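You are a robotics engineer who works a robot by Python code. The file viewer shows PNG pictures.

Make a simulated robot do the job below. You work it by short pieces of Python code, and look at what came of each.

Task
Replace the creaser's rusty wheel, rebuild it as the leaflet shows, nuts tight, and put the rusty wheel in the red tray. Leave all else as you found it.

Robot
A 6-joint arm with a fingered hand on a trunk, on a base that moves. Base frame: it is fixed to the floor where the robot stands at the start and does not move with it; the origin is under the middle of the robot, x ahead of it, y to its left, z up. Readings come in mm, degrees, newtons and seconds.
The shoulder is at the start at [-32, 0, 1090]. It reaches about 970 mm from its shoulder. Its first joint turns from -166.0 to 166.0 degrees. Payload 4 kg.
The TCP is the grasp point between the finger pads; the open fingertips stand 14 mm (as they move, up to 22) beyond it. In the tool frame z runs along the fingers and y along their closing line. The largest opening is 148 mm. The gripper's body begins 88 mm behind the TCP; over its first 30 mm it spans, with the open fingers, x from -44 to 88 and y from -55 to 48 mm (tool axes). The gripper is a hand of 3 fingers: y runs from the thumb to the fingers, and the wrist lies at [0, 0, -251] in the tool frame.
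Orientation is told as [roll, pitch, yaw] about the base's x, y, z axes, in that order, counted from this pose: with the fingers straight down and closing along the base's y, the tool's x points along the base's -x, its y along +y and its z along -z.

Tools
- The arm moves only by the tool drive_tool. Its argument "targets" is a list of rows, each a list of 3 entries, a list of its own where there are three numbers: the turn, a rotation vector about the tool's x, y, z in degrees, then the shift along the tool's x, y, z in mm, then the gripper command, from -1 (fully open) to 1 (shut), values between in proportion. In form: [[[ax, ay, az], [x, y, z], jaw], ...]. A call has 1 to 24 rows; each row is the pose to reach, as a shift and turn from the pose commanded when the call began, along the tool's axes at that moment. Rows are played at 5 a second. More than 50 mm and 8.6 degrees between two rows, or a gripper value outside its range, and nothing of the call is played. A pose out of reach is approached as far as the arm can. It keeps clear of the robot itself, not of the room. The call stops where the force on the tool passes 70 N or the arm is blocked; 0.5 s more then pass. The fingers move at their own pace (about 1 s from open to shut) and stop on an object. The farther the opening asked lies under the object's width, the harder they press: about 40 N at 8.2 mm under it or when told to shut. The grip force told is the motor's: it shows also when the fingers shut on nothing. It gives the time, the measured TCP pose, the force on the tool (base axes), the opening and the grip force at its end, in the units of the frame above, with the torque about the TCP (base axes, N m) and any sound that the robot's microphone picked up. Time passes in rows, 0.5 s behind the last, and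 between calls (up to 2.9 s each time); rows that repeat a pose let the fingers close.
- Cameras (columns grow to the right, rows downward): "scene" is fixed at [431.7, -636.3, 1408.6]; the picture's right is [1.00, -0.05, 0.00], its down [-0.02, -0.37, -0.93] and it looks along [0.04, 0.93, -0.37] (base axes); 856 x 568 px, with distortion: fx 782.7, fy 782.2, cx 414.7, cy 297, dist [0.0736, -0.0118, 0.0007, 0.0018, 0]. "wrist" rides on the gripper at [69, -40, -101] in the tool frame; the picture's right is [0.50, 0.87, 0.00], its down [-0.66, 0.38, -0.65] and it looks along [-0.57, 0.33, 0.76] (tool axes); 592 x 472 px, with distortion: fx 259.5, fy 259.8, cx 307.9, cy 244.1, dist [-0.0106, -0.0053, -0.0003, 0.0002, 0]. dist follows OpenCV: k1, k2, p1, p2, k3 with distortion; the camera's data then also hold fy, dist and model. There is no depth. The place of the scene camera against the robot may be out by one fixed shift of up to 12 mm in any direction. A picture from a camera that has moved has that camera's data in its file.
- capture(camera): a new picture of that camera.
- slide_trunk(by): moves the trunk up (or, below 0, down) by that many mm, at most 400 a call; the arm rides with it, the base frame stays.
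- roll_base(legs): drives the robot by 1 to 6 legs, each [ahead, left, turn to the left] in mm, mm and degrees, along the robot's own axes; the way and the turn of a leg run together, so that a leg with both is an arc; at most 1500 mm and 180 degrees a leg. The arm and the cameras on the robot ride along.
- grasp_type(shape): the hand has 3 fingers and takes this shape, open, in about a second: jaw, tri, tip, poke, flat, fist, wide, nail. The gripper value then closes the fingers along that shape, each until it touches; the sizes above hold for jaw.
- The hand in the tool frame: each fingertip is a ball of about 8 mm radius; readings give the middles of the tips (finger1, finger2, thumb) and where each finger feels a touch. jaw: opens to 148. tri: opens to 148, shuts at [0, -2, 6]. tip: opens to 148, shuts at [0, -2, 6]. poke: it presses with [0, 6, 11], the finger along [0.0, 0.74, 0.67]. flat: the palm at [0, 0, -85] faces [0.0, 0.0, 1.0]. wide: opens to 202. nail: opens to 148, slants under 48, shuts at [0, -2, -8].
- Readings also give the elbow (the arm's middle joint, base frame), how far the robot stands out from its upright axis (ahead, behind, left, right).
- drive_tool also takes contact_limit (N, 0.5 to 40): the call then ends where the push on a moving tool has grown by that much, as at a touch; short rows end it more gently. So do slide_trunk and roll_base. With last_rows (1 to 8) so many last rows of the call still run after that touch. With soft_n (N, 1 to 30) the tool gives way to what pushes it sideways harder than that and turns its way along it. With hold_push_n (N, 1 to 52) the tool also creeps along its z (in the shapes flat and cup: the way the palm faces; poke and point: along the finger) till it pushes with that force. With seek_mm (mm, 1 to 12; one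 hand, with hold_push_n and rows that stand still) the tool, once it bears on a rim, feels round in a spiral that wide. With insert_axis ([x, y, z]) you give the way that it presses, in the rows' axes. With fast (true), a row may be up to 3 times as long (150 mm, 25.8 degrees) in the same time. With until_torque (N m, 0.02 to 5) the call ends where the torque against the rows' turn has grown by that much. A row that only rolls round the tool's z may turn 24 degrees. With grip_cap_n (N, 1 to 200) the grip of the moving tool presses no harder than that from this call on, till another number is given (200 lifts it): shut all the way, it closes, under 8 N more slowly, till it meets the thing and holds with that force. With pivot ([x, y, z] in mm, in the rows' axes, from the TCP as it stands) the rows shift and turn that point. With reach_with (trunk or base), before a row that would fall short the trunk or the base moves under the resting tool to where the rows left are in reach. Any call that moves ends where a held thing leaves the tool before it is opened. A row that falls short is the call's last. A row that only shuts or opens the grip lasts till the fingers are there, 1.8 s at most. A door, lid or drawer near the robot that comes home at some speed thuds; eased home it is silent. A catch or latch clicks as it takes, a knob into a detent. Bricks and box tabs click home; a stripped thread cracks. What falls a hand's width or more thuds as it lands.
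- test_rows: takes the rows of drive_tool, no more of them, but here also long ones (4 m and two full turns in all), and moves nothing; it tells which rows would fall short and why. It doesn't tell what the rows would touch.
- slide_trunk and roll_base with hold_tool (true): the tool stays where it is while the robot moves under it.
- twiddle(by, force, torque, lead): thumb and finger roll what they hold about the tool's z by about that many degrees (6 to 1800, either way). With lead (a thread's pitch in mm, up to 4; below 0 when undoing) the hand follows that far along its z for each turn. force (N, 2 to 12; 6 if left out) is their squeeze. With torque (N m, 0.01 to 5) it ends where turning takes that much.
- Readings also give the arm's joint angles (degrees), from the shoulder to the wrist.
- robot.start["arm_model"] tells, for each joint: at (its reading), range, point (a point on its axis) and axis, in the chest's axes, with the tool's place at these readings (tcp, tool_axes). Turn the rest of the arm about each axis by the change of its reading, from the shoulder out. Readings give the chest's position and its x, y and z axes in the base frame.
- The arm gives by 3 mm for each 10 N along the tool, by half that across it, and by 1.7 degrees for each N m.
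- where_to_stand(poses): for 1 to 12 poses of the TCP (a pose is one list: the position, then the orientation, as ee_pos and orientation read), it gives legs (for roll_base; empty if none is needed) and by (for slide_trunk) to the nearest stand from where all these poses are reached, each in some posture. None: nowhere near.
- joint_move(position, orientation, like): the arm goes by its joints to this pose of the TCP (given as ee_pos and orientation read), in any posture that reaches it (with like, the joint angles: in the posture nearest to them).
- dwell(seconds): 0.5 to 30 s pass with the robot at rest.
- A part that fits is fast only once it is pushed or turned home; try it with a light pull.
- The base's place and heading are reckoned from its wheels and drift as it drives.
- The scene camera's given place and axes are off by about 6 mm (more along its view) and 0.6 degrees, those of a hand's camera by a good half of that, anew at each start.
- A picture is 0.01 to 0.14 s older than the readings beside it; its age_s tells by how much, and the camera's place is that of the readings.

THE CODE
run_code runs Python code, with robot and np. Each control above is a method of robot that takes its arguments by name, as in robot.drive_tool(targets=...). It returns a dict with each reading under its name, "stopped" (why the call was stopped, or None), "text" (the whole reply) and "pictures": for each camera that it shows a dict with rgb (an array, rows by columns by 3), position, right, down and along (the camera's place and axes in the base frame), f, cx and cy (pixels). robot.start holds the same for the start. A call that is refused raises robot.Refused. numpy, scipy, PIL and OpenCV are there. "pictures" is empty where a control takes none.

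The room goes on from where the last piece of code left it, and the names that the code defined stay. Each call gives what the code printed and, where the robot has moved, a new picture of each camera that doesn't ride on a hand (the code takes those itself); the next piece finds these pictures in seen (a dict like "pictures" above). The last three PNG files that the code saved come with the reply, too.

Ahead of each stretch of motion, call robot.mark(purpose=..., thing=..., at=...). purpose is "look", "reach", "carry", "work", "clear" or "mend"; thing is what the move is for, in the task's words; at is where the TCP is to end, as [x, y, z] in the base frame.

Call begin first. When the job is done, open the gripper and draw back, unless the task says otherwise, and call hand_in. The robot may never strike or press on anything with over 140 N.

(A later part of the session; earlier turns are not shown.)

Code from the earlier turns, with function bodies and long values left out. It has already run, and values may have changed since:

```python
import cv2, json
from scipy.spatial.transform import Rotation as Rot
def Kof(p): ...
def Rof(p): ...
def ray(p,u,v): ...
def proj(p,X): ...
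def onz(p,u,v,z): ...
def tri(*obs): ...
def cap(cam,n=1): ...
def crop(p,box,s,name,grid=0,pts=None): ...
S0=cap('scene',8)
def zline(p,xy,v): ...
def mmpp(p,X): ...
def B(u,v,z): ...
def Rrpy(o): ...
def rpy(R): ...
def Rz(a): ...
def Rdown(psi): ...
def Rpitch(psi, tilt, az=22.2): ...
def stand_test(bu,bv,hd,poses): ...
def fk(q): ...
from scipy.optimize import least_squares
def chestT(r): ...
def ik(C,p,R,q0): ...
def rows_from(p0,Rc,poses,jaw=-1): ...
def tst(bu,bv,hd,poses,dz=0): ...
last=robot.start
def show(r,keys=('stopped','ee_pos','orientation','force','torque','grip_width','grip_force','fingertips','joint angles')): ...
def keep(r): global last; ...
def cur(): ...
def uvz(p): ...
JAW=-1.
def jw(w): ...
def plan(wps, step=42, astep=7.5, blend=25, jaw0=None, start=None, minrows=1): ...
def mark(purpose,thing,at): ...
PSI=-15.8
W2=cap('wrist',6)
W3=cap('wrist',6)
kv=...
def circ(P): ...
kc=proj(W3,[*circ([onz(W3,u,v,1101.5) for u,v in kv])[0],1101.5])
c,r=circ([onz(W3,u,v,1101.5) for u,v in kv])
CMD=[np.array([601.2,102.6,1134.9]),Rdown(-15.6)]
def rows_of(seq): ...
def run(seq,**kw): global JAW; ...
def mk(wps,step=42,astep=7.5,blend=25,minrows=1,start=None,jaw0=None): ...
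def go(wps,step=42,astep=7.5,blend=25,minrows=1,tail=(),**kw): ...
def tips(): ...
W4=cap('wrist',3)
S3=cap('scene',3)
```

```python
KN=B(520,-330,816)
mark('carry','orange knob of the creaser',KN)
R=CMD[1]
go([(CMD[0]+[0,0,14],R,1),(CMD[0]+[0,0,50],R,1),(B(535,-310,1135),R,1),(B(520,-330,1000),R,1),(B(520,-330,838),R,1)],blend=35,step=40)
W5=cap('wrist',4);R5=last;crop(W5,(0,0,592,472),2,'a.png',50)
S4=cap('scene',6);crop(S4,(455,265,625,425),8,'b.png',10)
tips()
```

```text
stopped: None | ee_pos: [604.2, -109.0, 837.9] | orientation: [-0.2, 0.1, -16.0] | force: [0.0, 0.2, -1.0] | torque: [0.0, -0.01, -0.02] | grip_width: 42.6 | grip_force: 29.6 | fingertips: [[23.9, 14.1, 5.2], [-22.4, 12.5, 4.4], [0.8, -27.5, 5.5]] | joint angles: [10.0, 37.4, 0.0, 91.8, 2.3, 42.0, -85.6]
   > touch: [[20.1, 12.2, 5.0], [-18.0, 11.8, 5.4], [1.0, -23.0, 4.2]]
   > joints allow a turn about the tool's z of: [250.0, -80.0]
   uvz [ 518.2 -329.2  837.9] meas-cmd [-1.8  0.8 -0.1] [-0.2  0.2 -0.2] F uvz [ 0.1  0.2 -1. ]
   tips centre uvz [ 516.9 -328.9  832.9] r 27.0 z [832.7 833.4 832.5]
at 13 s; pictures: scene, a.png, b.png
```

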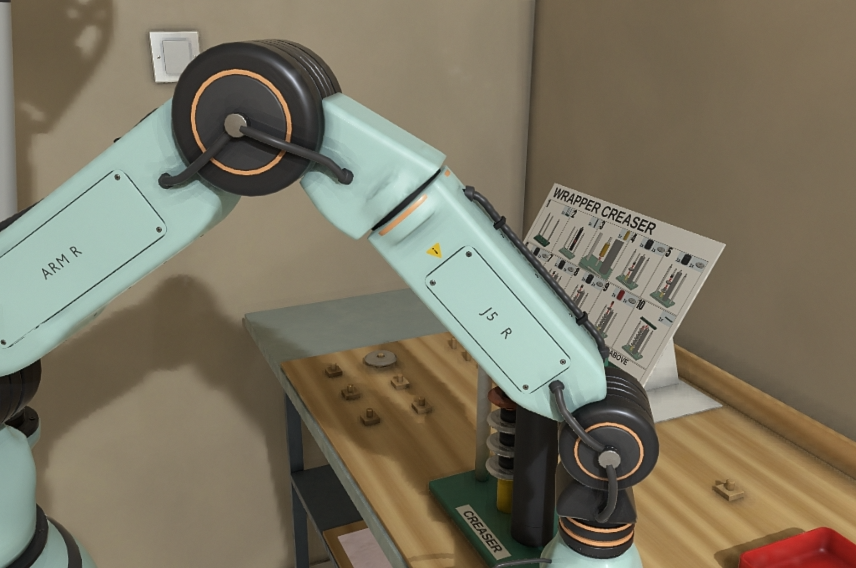

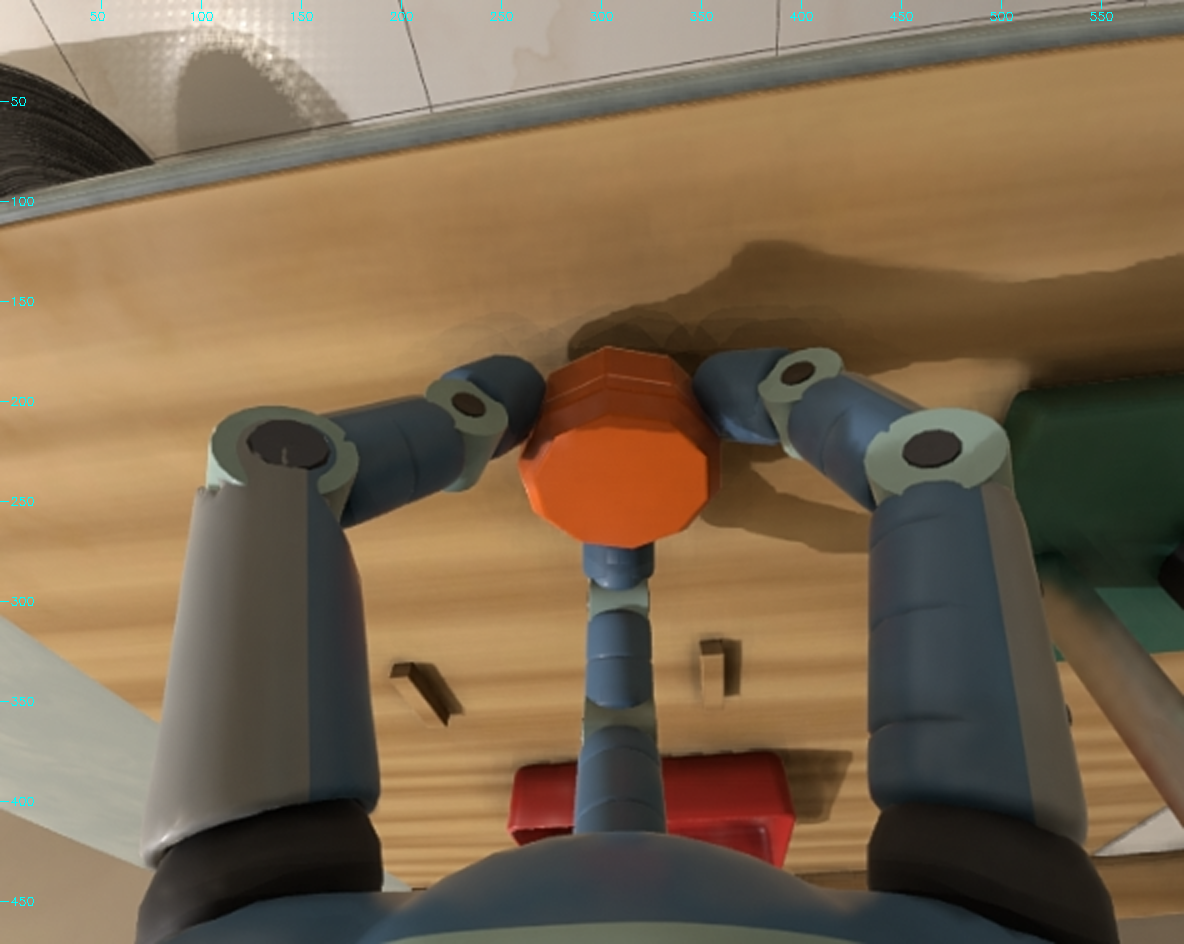

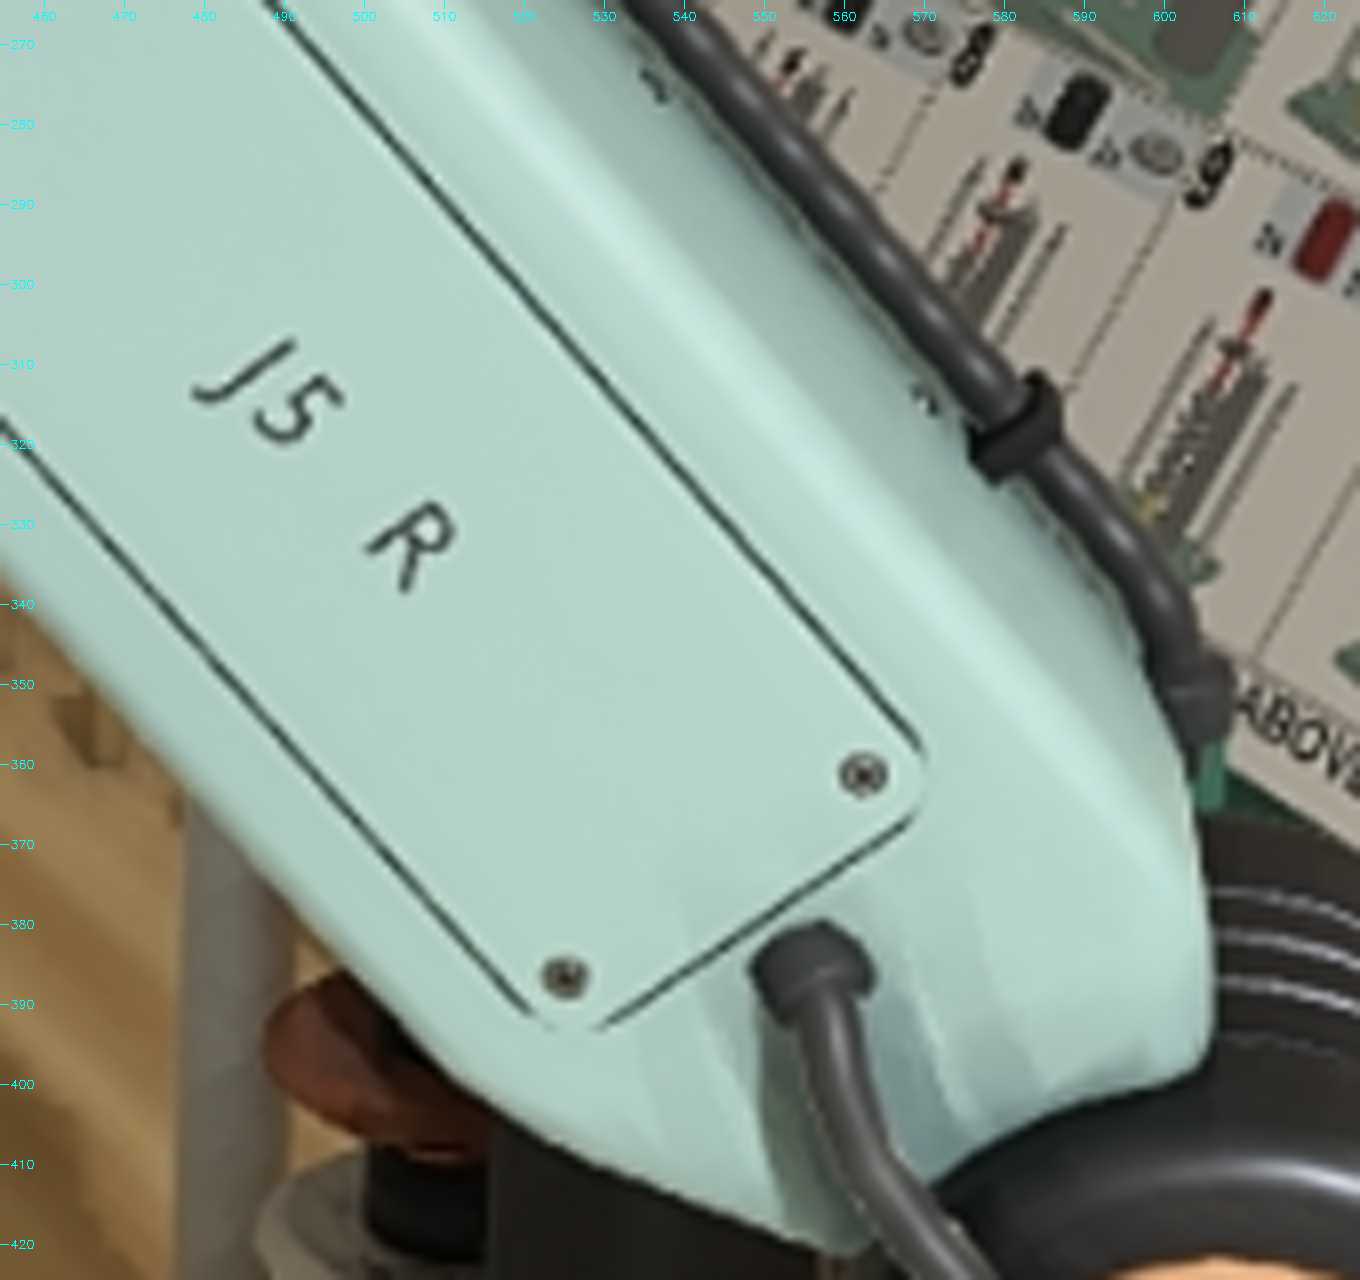

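```python
go([(B(520,-330,806),R,1)],step=6,contact_limit=3)
tips()
```

```text
stopped: stopped in row 5: the force on the tool changed by as much as was asked; the commanded pose now lies on the row's line, as far along as the tool got | ee_pos: [604.4, -109.7, 823.3] | orientation: [-0.1, 0.0, -16.0] | force: [0.5, -0.2, 0.8] | torque: [0.02, 0.0, 0.0] | grip_width: 42.9 | grip_force: 29.9 | fingertips: [[23.9, 14.1, 5.2], [-22.4, 12.5, 4.4], [0.8, -27.5, 5.5]] | joint angles: [10.0, 38.9, 0.0, 91.9, 2.4, 40.3, -85.7]
   > touch: [[20.2, 11.6, 4.8], [-17.9, 12.2, 5.0], [1.3, -22.0, 4.6]]
   > joints allow a turn about the tool's z of: [250.0, -80.0]
   > stopped in row 5: the force on the tool changed by as much as was asked; the commanded pose now lies on the row's line, as far along as the tool got
   (CMD reset to the reading)
   uvz [ 518.1 -329.9  823.3] meas-cmd [0. 0. 0.] [0. 0. 0.] F uvz [ 0.4 -0.4  0.8]
   tips centre uvz [ 516.9 -329.6  818.3] r 27.0 z [818.1 818.9 817.8]
at 14 s; pictures: scene
```

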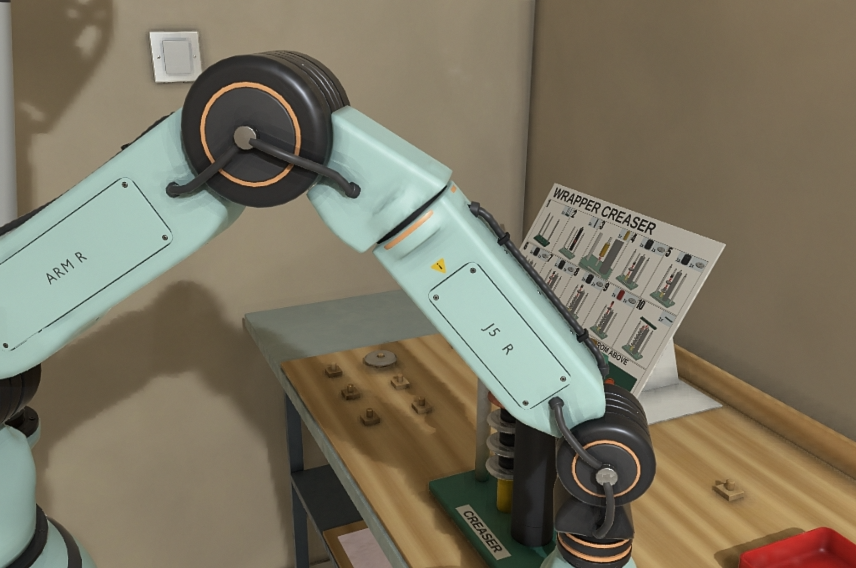

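```python
def run(seq,**kw):
    global JAW
    assert len(seq)<=24,len(seq)
    c0=CMD[0].copy()
    r=robot.drive_tool(targets=rows_of(seq),**kw); JAW=seq[-1][2]; keep(r)
    p,R=cur()
    if r['stopped'] and 'lies on the row' in r['stopped'] and not any(k in kw for k in('hold_push_n','soft_n','last_rows')):
        import re
        i=int(re.search(r'row (\d+)',r['stopped']).group(1))-1
        best=None
        for k in range(max(0,i-3),i+1):
            a=c0 if k==0 else seq[k-1][0];b=seq[k][0];d=b-a
            t=np.clip((p-a)@d/max(d@d,1e-9),0,1);q=a+t*d
            if best is None or np.linalg.norm(q-p)<best[0]: best=(np.linalg.norm(q-p),q,seq[k][1],seq[k][2])
        CMD[0],CMD[1]=best[1],best[2];JAW=best[3]
    elif r['stopped'] or any(k in kw for k in('hold_push_n','soft_n')) or 'short' in r['text']:
        CMD[0],CMD[1]=cur(); print('   (CMD reset to the reading)')
    else: CMD[0],CMD[1]=seq[-1][0].copy(),seq[-1][1].copy()
    print('   uvz',uvz(p),'meas-cmd',uvz(p-CMD[0]),Rot.from_matrix(R@CMD[1].T).as_rotvec(degrees=True),'F uvz',uvz(r['force']))
    return r
def show(r,keys=('stopped','ee_pos','orientation','force','torque','grip_width','grip_force','fingertips','joint angles')):
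    print(' | '.join(f"{k}: {r.get(k)}" for k in keys if k!='stopped'))
    known={'clock','ee_pos','orientation','force','torque','grip_width','grip_force','shape','fingertips','joint angles','elbow','trunk travel left (down, up)','robot x, y, heading','stands out','chest position','chest axes',"joints allow a turn about the tool's z of"}
    for l in r['text'].split('\n'):
        if l.split(':')[0] not in known: print('   >',l)
CMD=[B(520,-330,823.3),Rdown(PSI)];R=Rdown(PSI)
KNOB_REST=CMD[0].copy()
mark('clear','orange knob of the creaser',B(520,-330,900))
s=[(CMD[0].copy(),R,jw(66))]
run(s+[(CMD[0]+[0,0,3],R,jw(66)),(CMD[0]+[0,0,15],R,jw(66)),(CMD[0]+[0,0,40],R,jw(70))])
W6=cap('wrist',3);R6=last
mark('reach','right nut of the creaser',B(594,-198.5,1092))
go([(B(520,-330,1060),R,-.5),(B(535,-300,1150),R,-1),(B(594,-199,1150),R,-1)],blend=45)
keep(robot.grasp_type(shape='tip'));JAW=-1
W7=cap('wrist',6);R7=last;S5=cap('scene',6)
crop(W6,(0,0,592,472),2,'a.png',50);crop(W7,(0,0,592,472),2,'b.png',50);crop(S5,(455,265,625,425),8,'c.png',10)
```

```text
ee_pos: [603.6, -109.1, 861.9] | orientation: [-0.2, -0.1, -16.0] | force: [-1.1, 0.2, -0.3] | torque: [-0.01, -0.01, 0.0] | grip_width: 69.2 | grip_force: 0.0 | fingertips: [[36.9, 20.5, 6.1], [-37.3, 21.3, 5.9], [0.6, -42.1, 6.4]] | joint angles: [10.0, 34.7, 0.0, 92.0, 2.2, 44.3, -85.5]
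   uvz [ 517.6 -329.1  861.9] meas-cmd [-2.4  0.9 -1.4] [-0.2 -0.  -0.2] F uvz [-0.9  0.6 -0.3]
ee_pos: [624.4, 41.3, 1151.6] | orientation: [-0.2, 0.0, -16.0] | force: [0.1, 0.9, -0.3] | torque: [0.02, -0.03, 0.02] | grip_width: 147.9 | grip_force: 0.1 | fingertips: [[71.3, 41.5, 6.1], [-70.5, 40.9, 5.6], [-0.5, -81.4, 5.9]] | joint angles: [-6.2, 21.4, 0.0, 64.3, -1.1, 85.4, -67.8]
   uvz [ 593.7 -197.7 1151.6] meas-cmd [-0.3  1.3  1.6] [-0.2  0.1 -0.2] F uvz [ 0.4  0.8 -0.3]
ee_pos: [624.3, 41.1, 1151.8] | orientation: [-0.2, 0.0, -16.0] | force: [0.6, -0.9, 0.2] | torque: [0.02, -0.01, -0.01] | grip_width: 147.9 | grip_force: 0.2 | fingertips: [[71.3, 41.5, 6.1], [-70.5, 40.9, 5.6], [-0.5, -81.4, 5.9]] | joint angles: [-6.1, 21.4, 0.0, 64.3, -1.0, 85.3, -67.9]
at 20 s; pictures: scene, a.png, b.png, c.png
```

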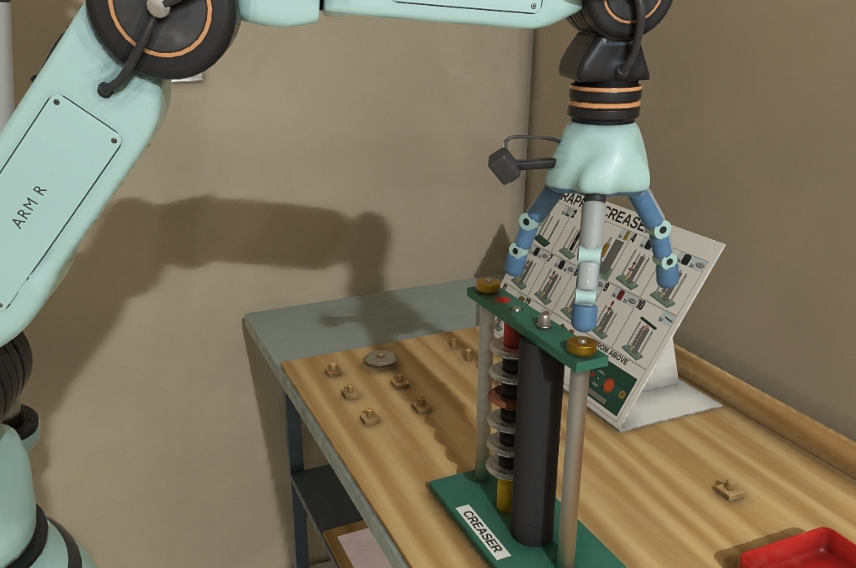

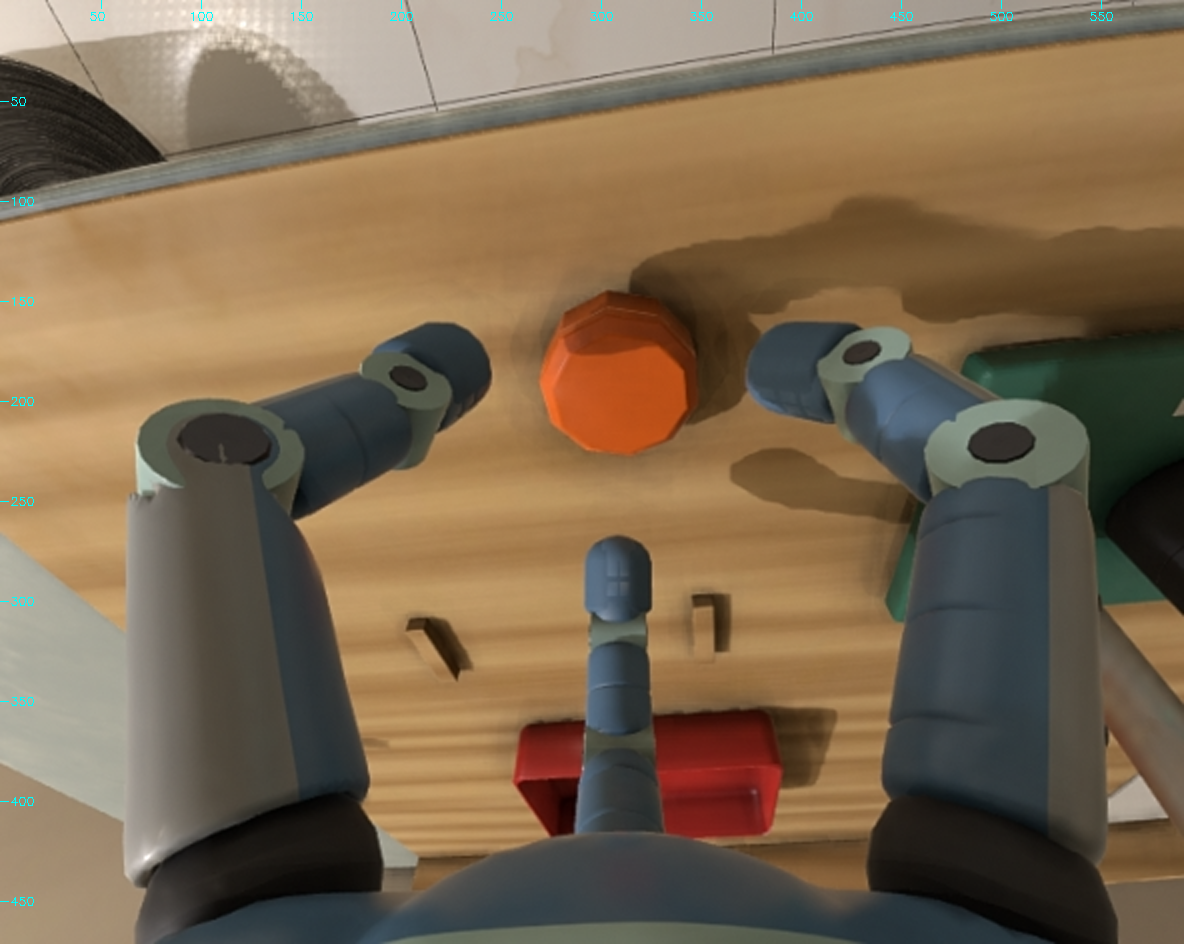

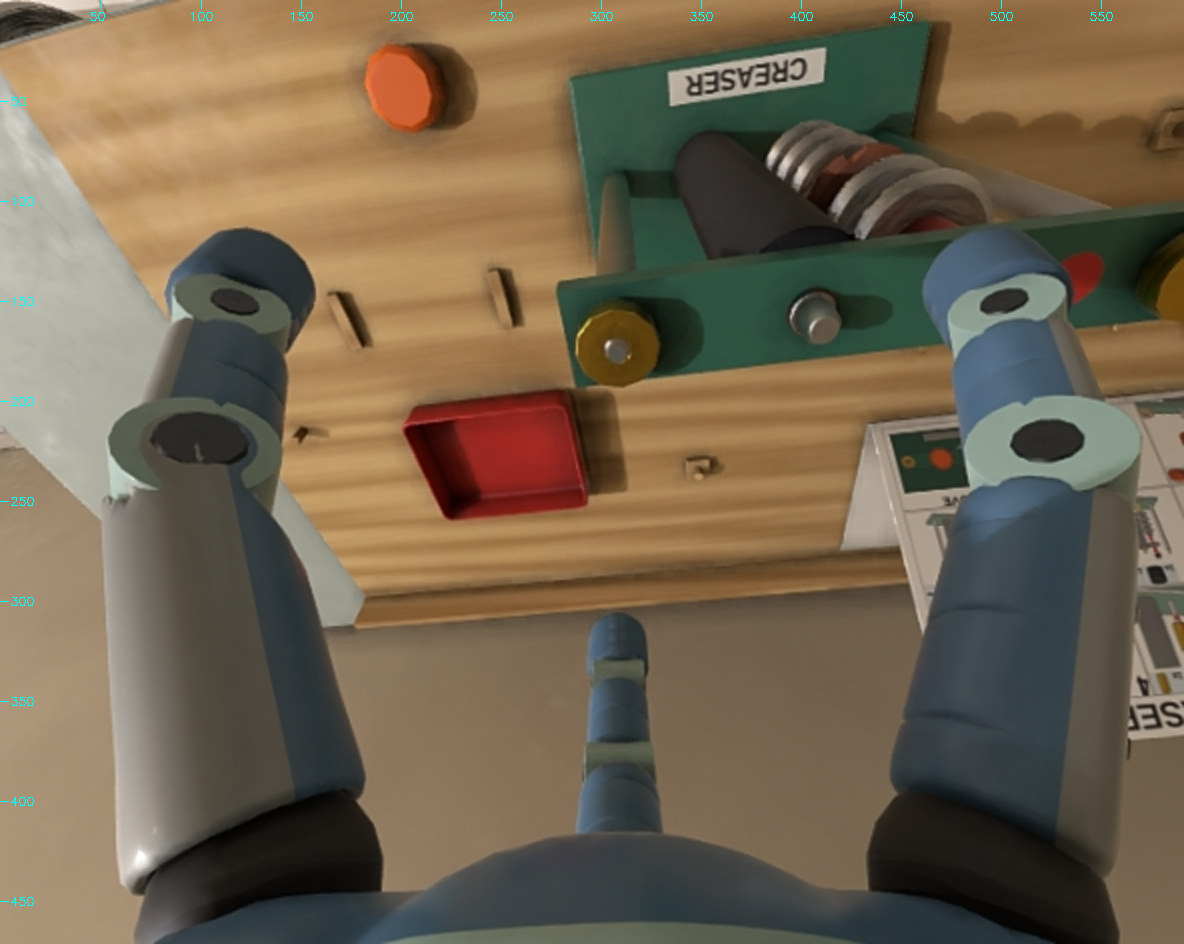

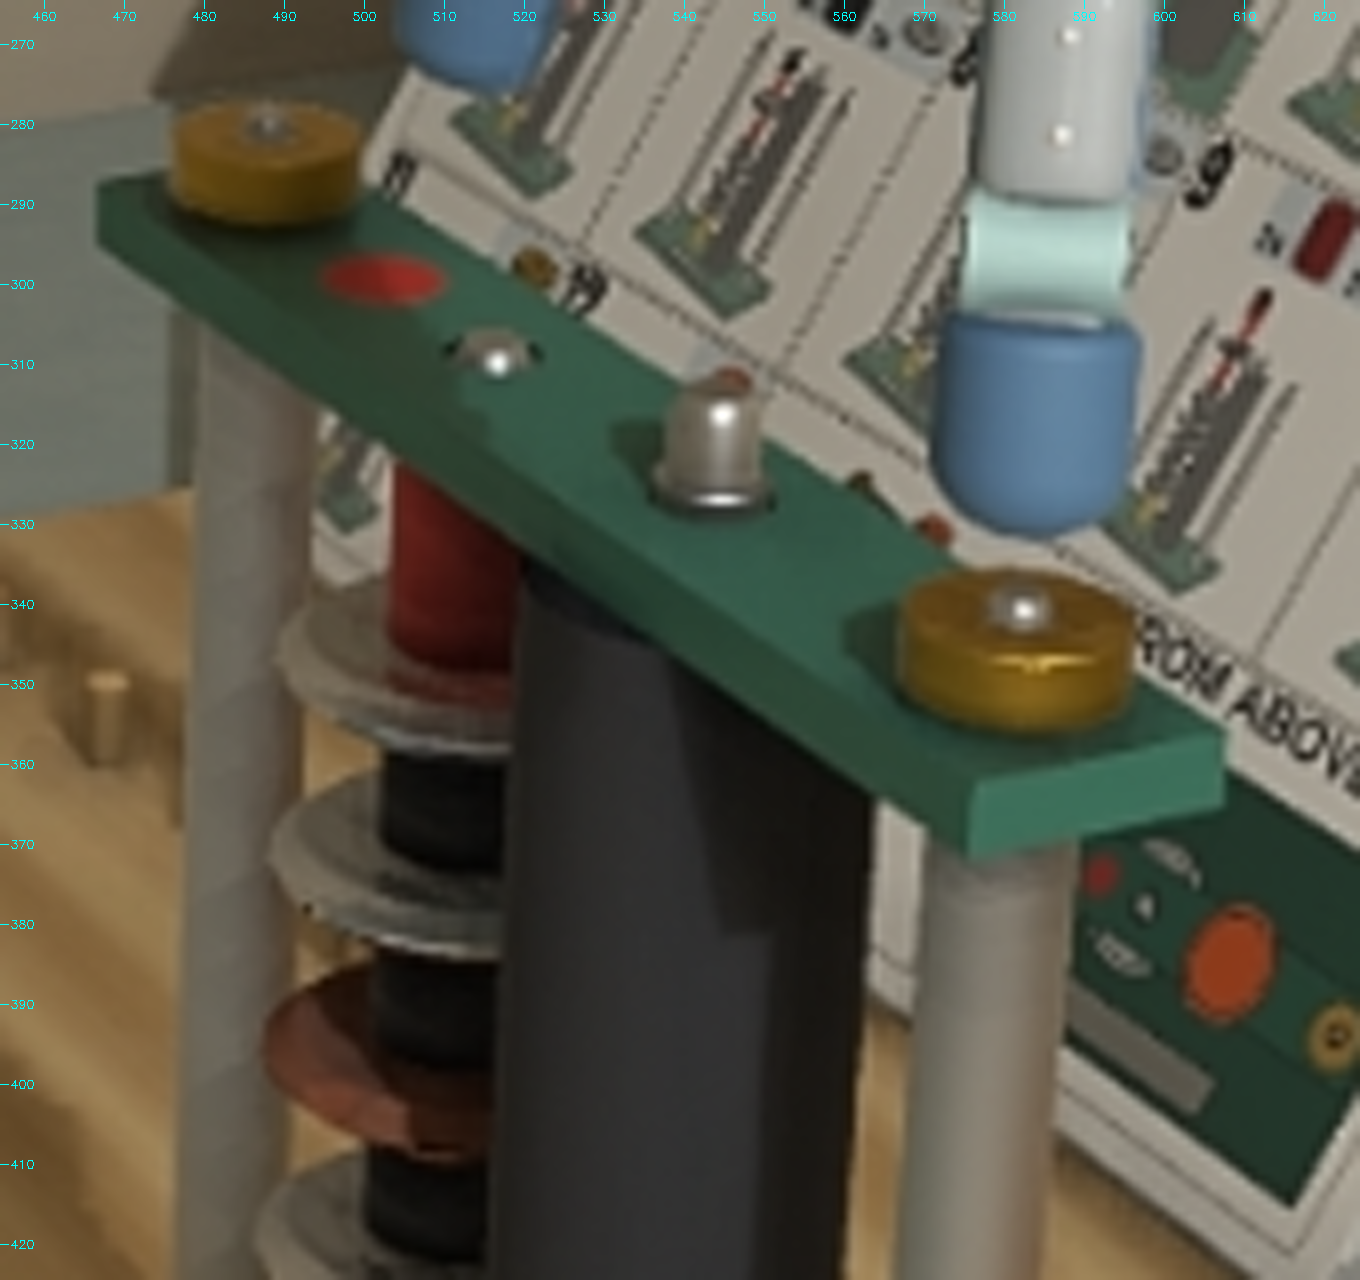

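```python
crop(W7,(270,130,350,200),14,'a.png',10)
crop(W7,(380,125,450,190),14,'b.png',10)
crop(W6,(190,285,380,350),7,'c.png',10)
```

```text
at 20 s; pictures: a.png, b.png, c.png
```

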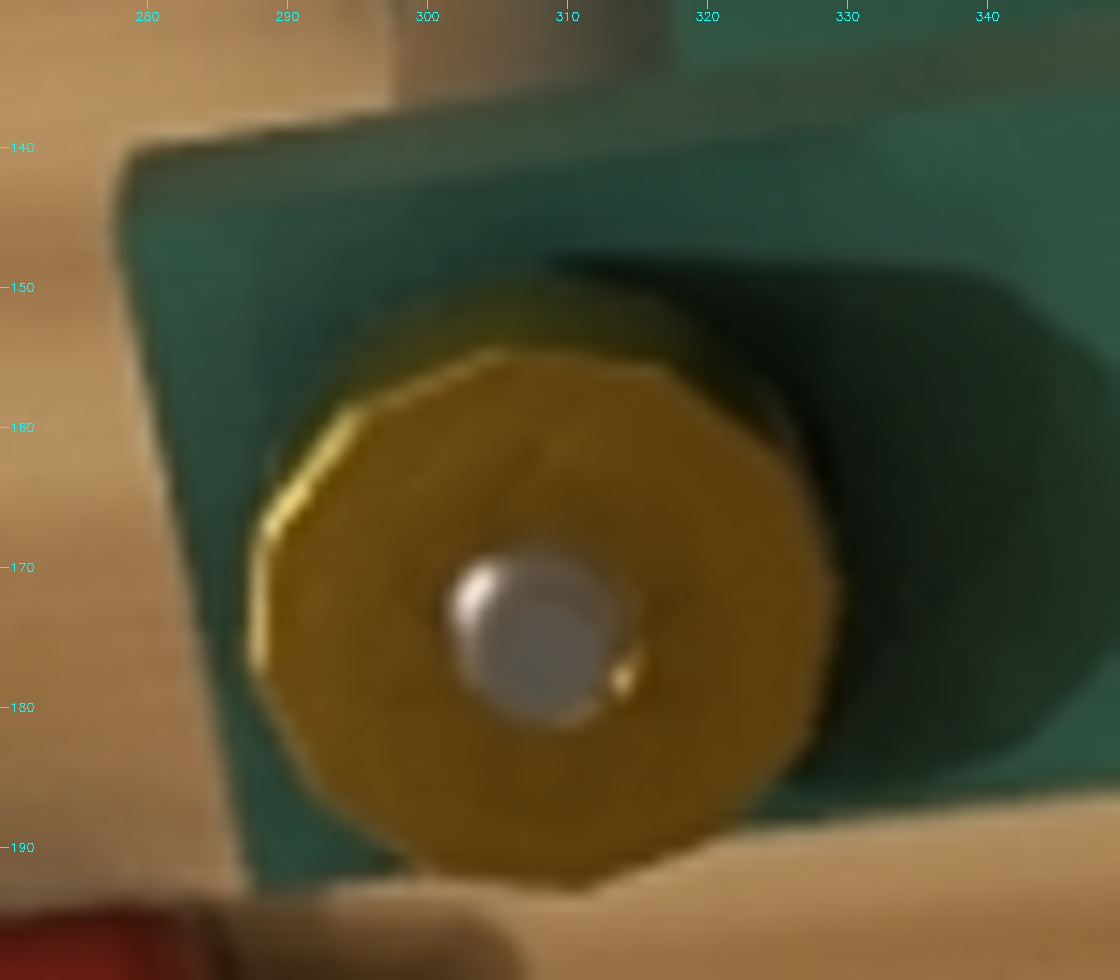

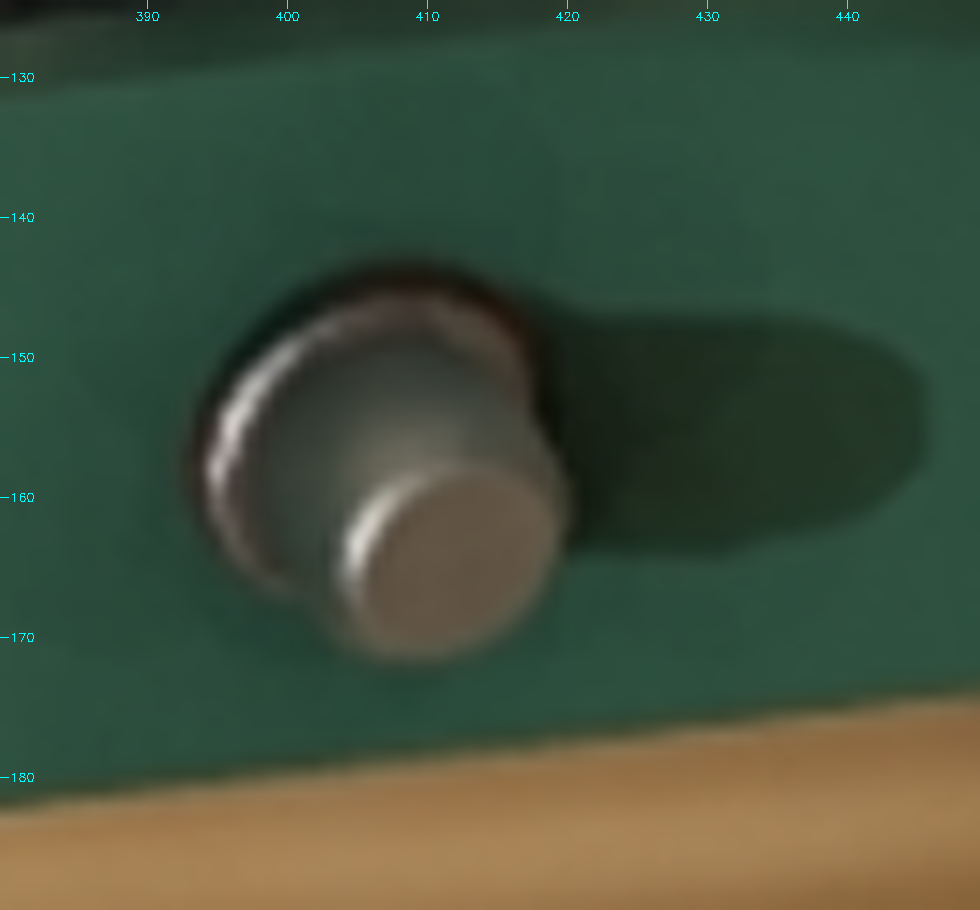

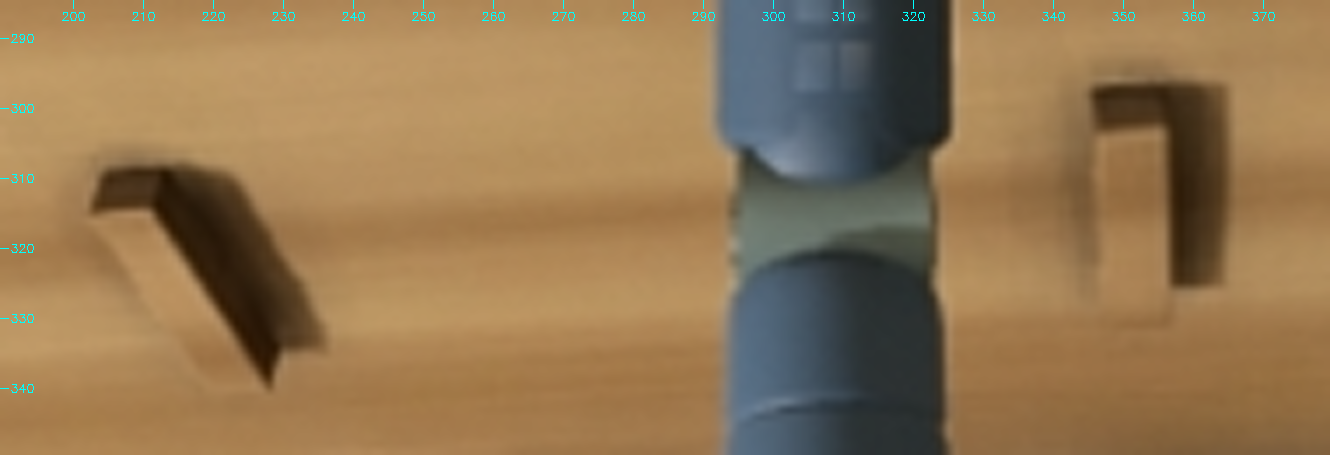

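```python
def sub(p,u,v,w=3):
    g=cv2.cvtColor(p['rgb'],cv2.COLOR_RGB2GRAY).astype(np.float32);c=np.array([[[u,v]]],np.float32)
    cv2.cornerSubPix(g,c,(w,w),(-1,-1),(3,40,.001));d=c[0,0]
    return (float(d[0]),float(d[1])) if np.hypot(d[0]-u,d[1]-v)<1.5 else (u,v)
h=lambda x,y:((x+.5)/2-.5,(y+.5)/2-.5)
VW={'S':S0,'W2':W2,'W3':W3,'W4':W4,'W6':W6,'W7':W7}
OB=[]
lab={'W2':[(613,212),(738,195),(739,218),(616,235)],'W3':[(569,91),(729,66),(729,100),(574,124)],'W4':[(559,95),(735,67),(736,105),(565,131)],'W7':[(668,73),(825,48),(825,83),(670,106)]}
for k,l in lab.items():
    for i,xy in enumerate(l): OB.append((k,'lab%d'%i,*sub(VW[k],*h(*xy))))
for i,uv in enumerate([(497.3,560),(455,507.3),(467.7,504),(510.7,555.7)]): OB.append(('S','lab%d'%i,*sub(S0,*uv)))
OB+=[('S','studR',582.3,339.2),('W2','studR',271.7,247),('W7','studR',308.3,176.8),('S','stub',543.8,313.7),('W7','stub',412,164.7),
 ('S','studL',488,279),('W2','studL',465.8,226.7),('W3','studL',516.5,168),('S','knob',544,305),('W2','knob',339.7,247),('W3','knob',310.6,200.3),
 ('S','shaft',516.2,307.4),('W2','shaft',392.8,226.3),('S','dot',502,299.5),('W2','dot',424,222.4),('W4','dot',*h(949,384)),
 ('S','pFR',576,362.5),('W2','pFR',250.8,226.5),('W7','pFR',277.5,146),('S','pBR',607.5,356),('W7','pBR',287.5,193.5),('S','pFL',466.5,287.7),('W3','pFL',546.5,124),
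 ('W6','railA0',351.3,303),('W7','railA0',*h(493,268)),('W6','railA1',352,330.7),('W7','railA1',*h(507,329)),('W6','railB0',207,314.7),('W7','railB0',*h(332,294)),('W6','railB1',224.5,340.3),('W7','railB1',*h(355,351)),
 ('S','kblk',730,480),('W7','kblk',*h(698,473)),('W3','kblk',*h(638,490)),
 ('S','blk2',421.3,397.7),('W4','blk2',*h(1156,155)),('W2','blk2',522.5,124.5),('S','blk3',369.5,409.5),('W2','blk3',544.7,64.5),('S','blk1',399.5,374.5),('W2','blk1',575.3,118)]
def adj(p,x):
    q=dict(p);Rm=Rof(p);R2=Rot.from_rotvec(np.radians(x[3:6])).as_matrix()@Rm
    q['right'],q['down'],q['along']=R2;q['position']=np.array(p['position'])+Rm.T@x[:3];return q
def BA():
    global XS,XW,PTS
    names=sorted({o[1] for o in OB});wv=[k for k in VW if k!='S']
    X0=np.array([tri(*[(VW[o[0]],o[2],o[3]) for o in OB if o[1]==n])[0] for n in names])
    def cams(x):
        c={'S':adj(VW['S'],x[:6])}
        for i,k in enumerate(wv): c[k]=adj(VW[k],x[6:12]+x[12+6*i:18+6*i])
        return c
    m=12+6*len(wv)
    def f(x):
        c=cams(x);X=dict(zip(names,x[m:].reshape(-1,3)));r=[]
        for k in VW:
            oo=[o for o in OB if o[0]==k]
            r.append(((np.atleast_2d(proj(c[k],[X[o[1]] for o in oo]))-np.array([o[2:] for o in oo]))/.5).ravel())
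        return np.concatenate(r+[x[:3]/7,x[3:6]/.5,x[6:9]/2,x[9:12]/.3,(x[12:m].reshape(-1,6)/[.4,.4,.4,.06,.06,.06]).ravel()])
    s=least_squares(f,np.r_[np.zeros(m),X0.ravel()],loss='soft_l1')
    XS,XW=s.x[:6],s.x[6:12];PTS=dict(zip(names,s.x[m:].reshape(-1,3)))
    np.set_printoptions(precision=2);print('scene',XS,'wrist',XW,'rms',np.sqrt(np.mean(s.fun**2)));np.set_printoptions(precision=1)
    for n in names: print(n,uvz(PTS[n]))
BA()
```

```text
scene [ 4.8  -0.57  2.03 -0.1   0.39  0.15] wrist [ 0.01 -0.21 -0.22  0.32 -0.08 -0.05] rms 0.5851151845584355
blk1 [615.6 297.5 818.2]
blk2 [614.1 208.2 820.9]
blk3 [527.5 209.  820.3]
dot [ 594.3  -45.5 1079.1]
kblk [ 873.8 -148.4  825.2]
knob [ 593.1 -131.3 1104.5]
lab0 [ 534.9 -155.3  822.1]
lab1 [536.2 -54.2 820.7]
lab2 [553.9 -54.4 821.3]
lab3 [ 553.1 -155.3  822.1]
pBR [ 610.5 -215.2 1080.5]
pFL [ 577.5    7.  1077.6]
pFR [ 574.8 -215.  1080.7]
railA0 [ 640.3 -305.7  818.7]
railA1 [ 692.2 -306.9  816.8]
railB0 [ 641.2 -446.1  817.5]
railB1 [ 693.2 -448.3  816.2]
shaft [ 594.3  -76.7 1080.9]
stub [ 593.5 -130.9 1094.5]
studL [ 595.2  -12.  1092.3]
studR [ 593.1 -197.1 1093.5]
at 20 s; pictures: none, as the robot has not moved
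```

```python
mark('reach','right nut of the creaser',B(593.3,-197.2,1094))
go([(B(593.6,-198.2,1106),R,jw(44))],step=14)
W8=cap('wrist',4);crop(W8,(150,100,470,340),4,'a.png',20)
tips()
```

```text
ee_pos: [623.9, 42.5, 1105.3] | orientation: [-0.2, 0.0, -16.0] | force: [-0.3, 0.3, 0.1] | torque: [0.02, 0.02, 0.01] | grip_width: 74.4 | grip_force: 0.1 | fingertips: [[34.7, 19.4, 6.4], [-33.9, 19.2, 6.6], [0.2, -49.4, 5.8]] | joint angles: [-6.2, 21.7, 0.0, 71.3, -1.0, 78.0, -67.7]
   uvz [ 593.7 -196.4 1105.3] meas-cmd [ 0.1  1.8 -0.7] [-0.2  0.1 -0.2] F uvz [-0.2  0.4  0.1]
   tips centre uvz [ 589.3 -201.2 1099. ] r 42.9 z [1098.8 1098.6 1099.7]
at 22 s; pictures: scene, a.png
```

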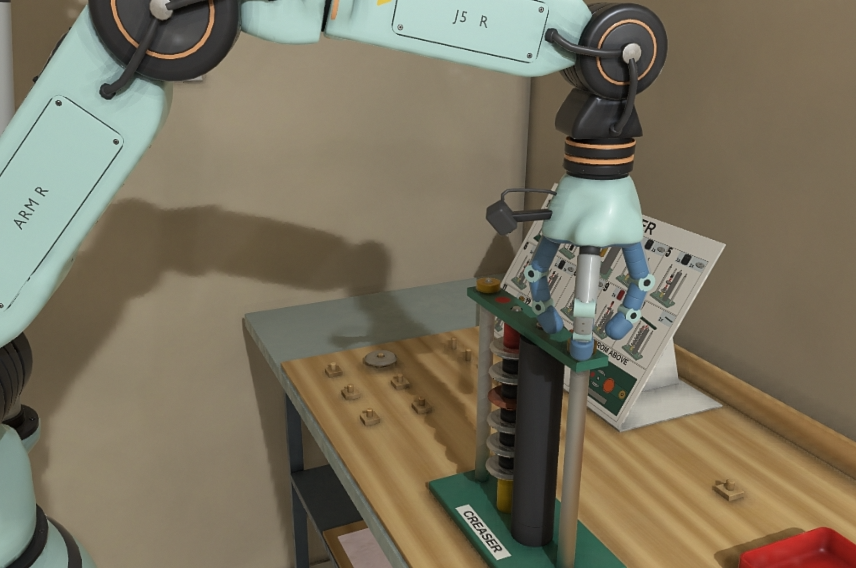

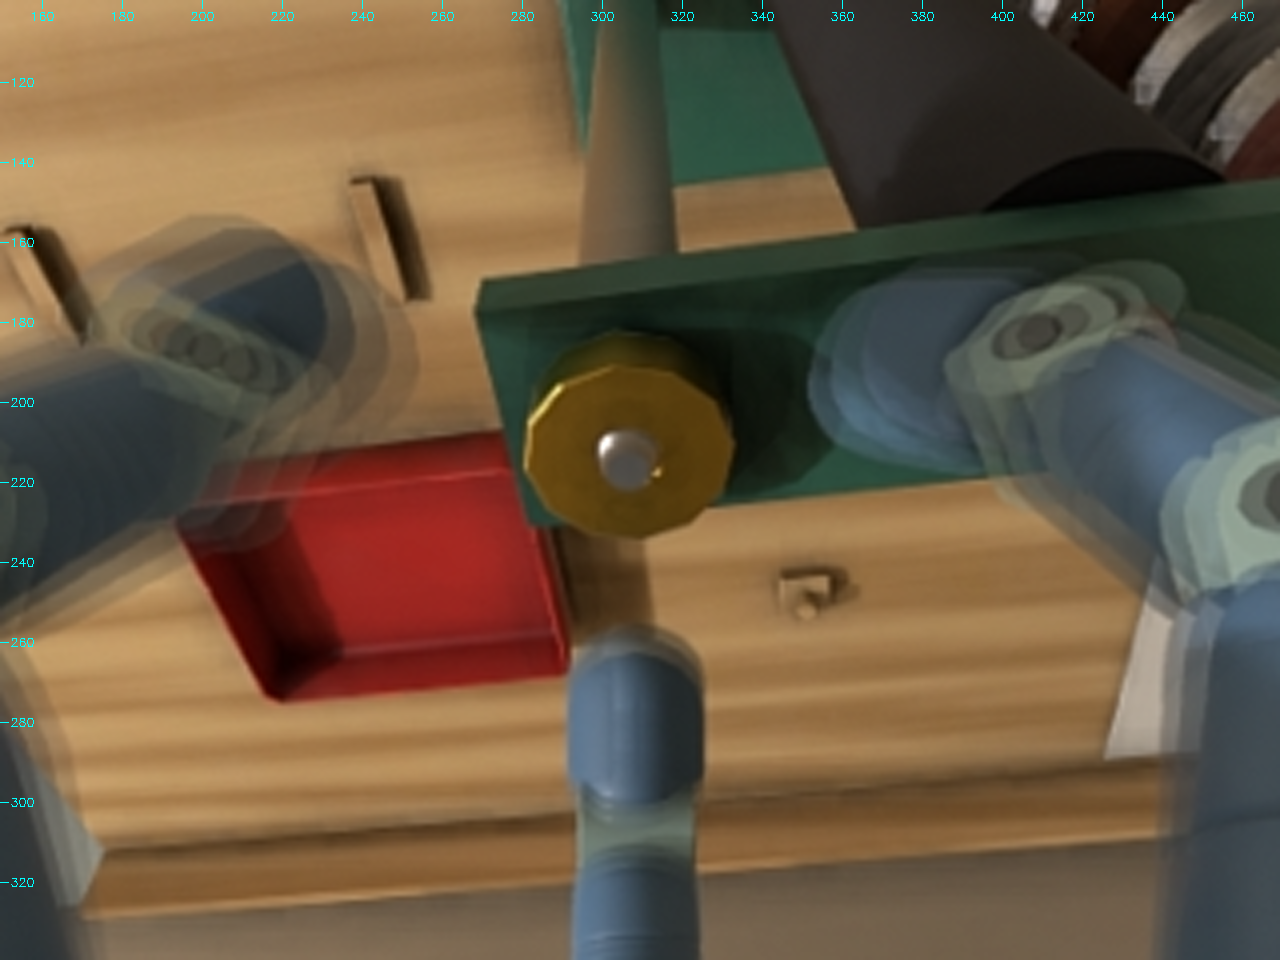

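```python
r=robot.capture(camera='wrist');print(r['text'])
W8=cap('wrist',4);crop(W8,(230,150,390,290),8,'a.png',10)
def wc(p): return adj(p,XW)
print(uvz(onz(wc(W8),306.3,215.3,1093.3)))
```

```text
taken
[ 592.1 -196.8 1093.3]
at 22 s; pictures: a.png
```

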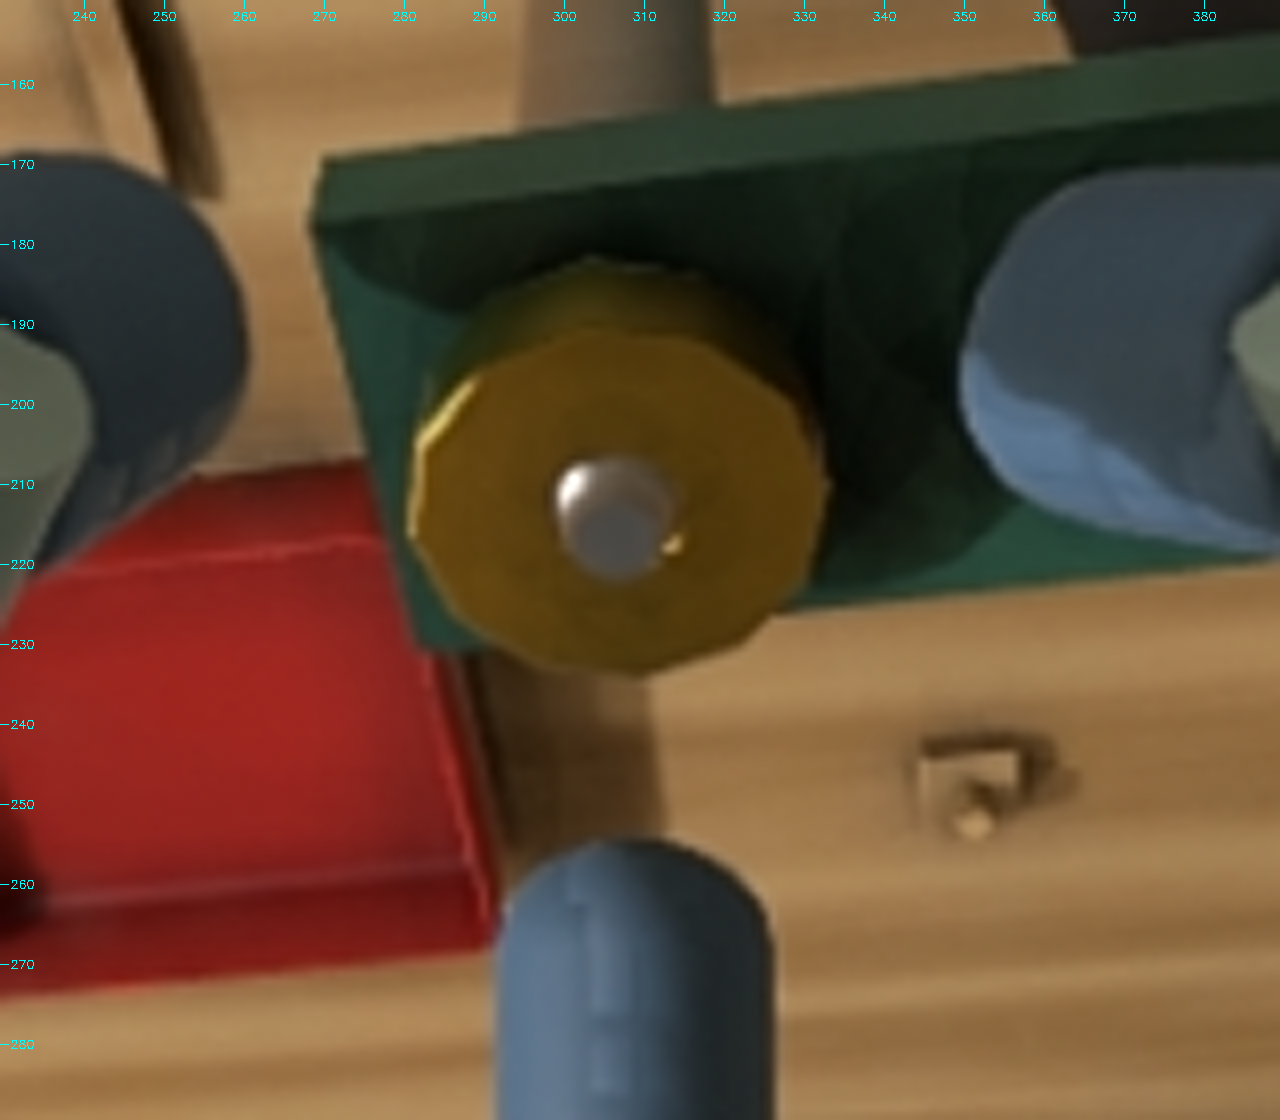

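```python
go([(B(592.8,-198.5,1102),R,jw(44)),(B(592.8,-198.5,1090),R,jw(44))],step=3,contact_limit=2.5)
tips()
S6=cap('scene',3);crop(S6,(520,280,650,400),8,'b.png',10)
```

```text
ee_pos: [623.8, 40.2, 1096.5] | orientation: [-0.2, 0.0, -16.0] | force: [0.1, 0.3, 0.7] | torque: [0.02, 0.02, 0.0] | grip_width: 42.8 | grip_force: 0.1 | fingertips: [[25.7, 15.4, 6.1], [-26.5, 15.1, 5.9], [-0.3, -30.0, 6.1]] | joint angles: [-5.9, 21.6, 0.0, 73.0, -1.0, 76.4, -67.9]
   > touch: [[24.7, 14.3, 14.9], -, -]
   > stopped in row 5: the force on the tool changed by as much as was asked; the commanded pose now lies on the row's line, as far along as the tool got
   uvz [ 592.7 -198.5 1096.5] meas-cmd [-0.1  0.   0. ] [-0.2  0.1 -0.2] F uvz [0.2 0.2 0.7]
   tips centre uvz [ 593.1 -198.6 1090.5] r 30.2 z [1090.3 1090.5 1090.5]
at 23 s; pictures: scene, b.png
```

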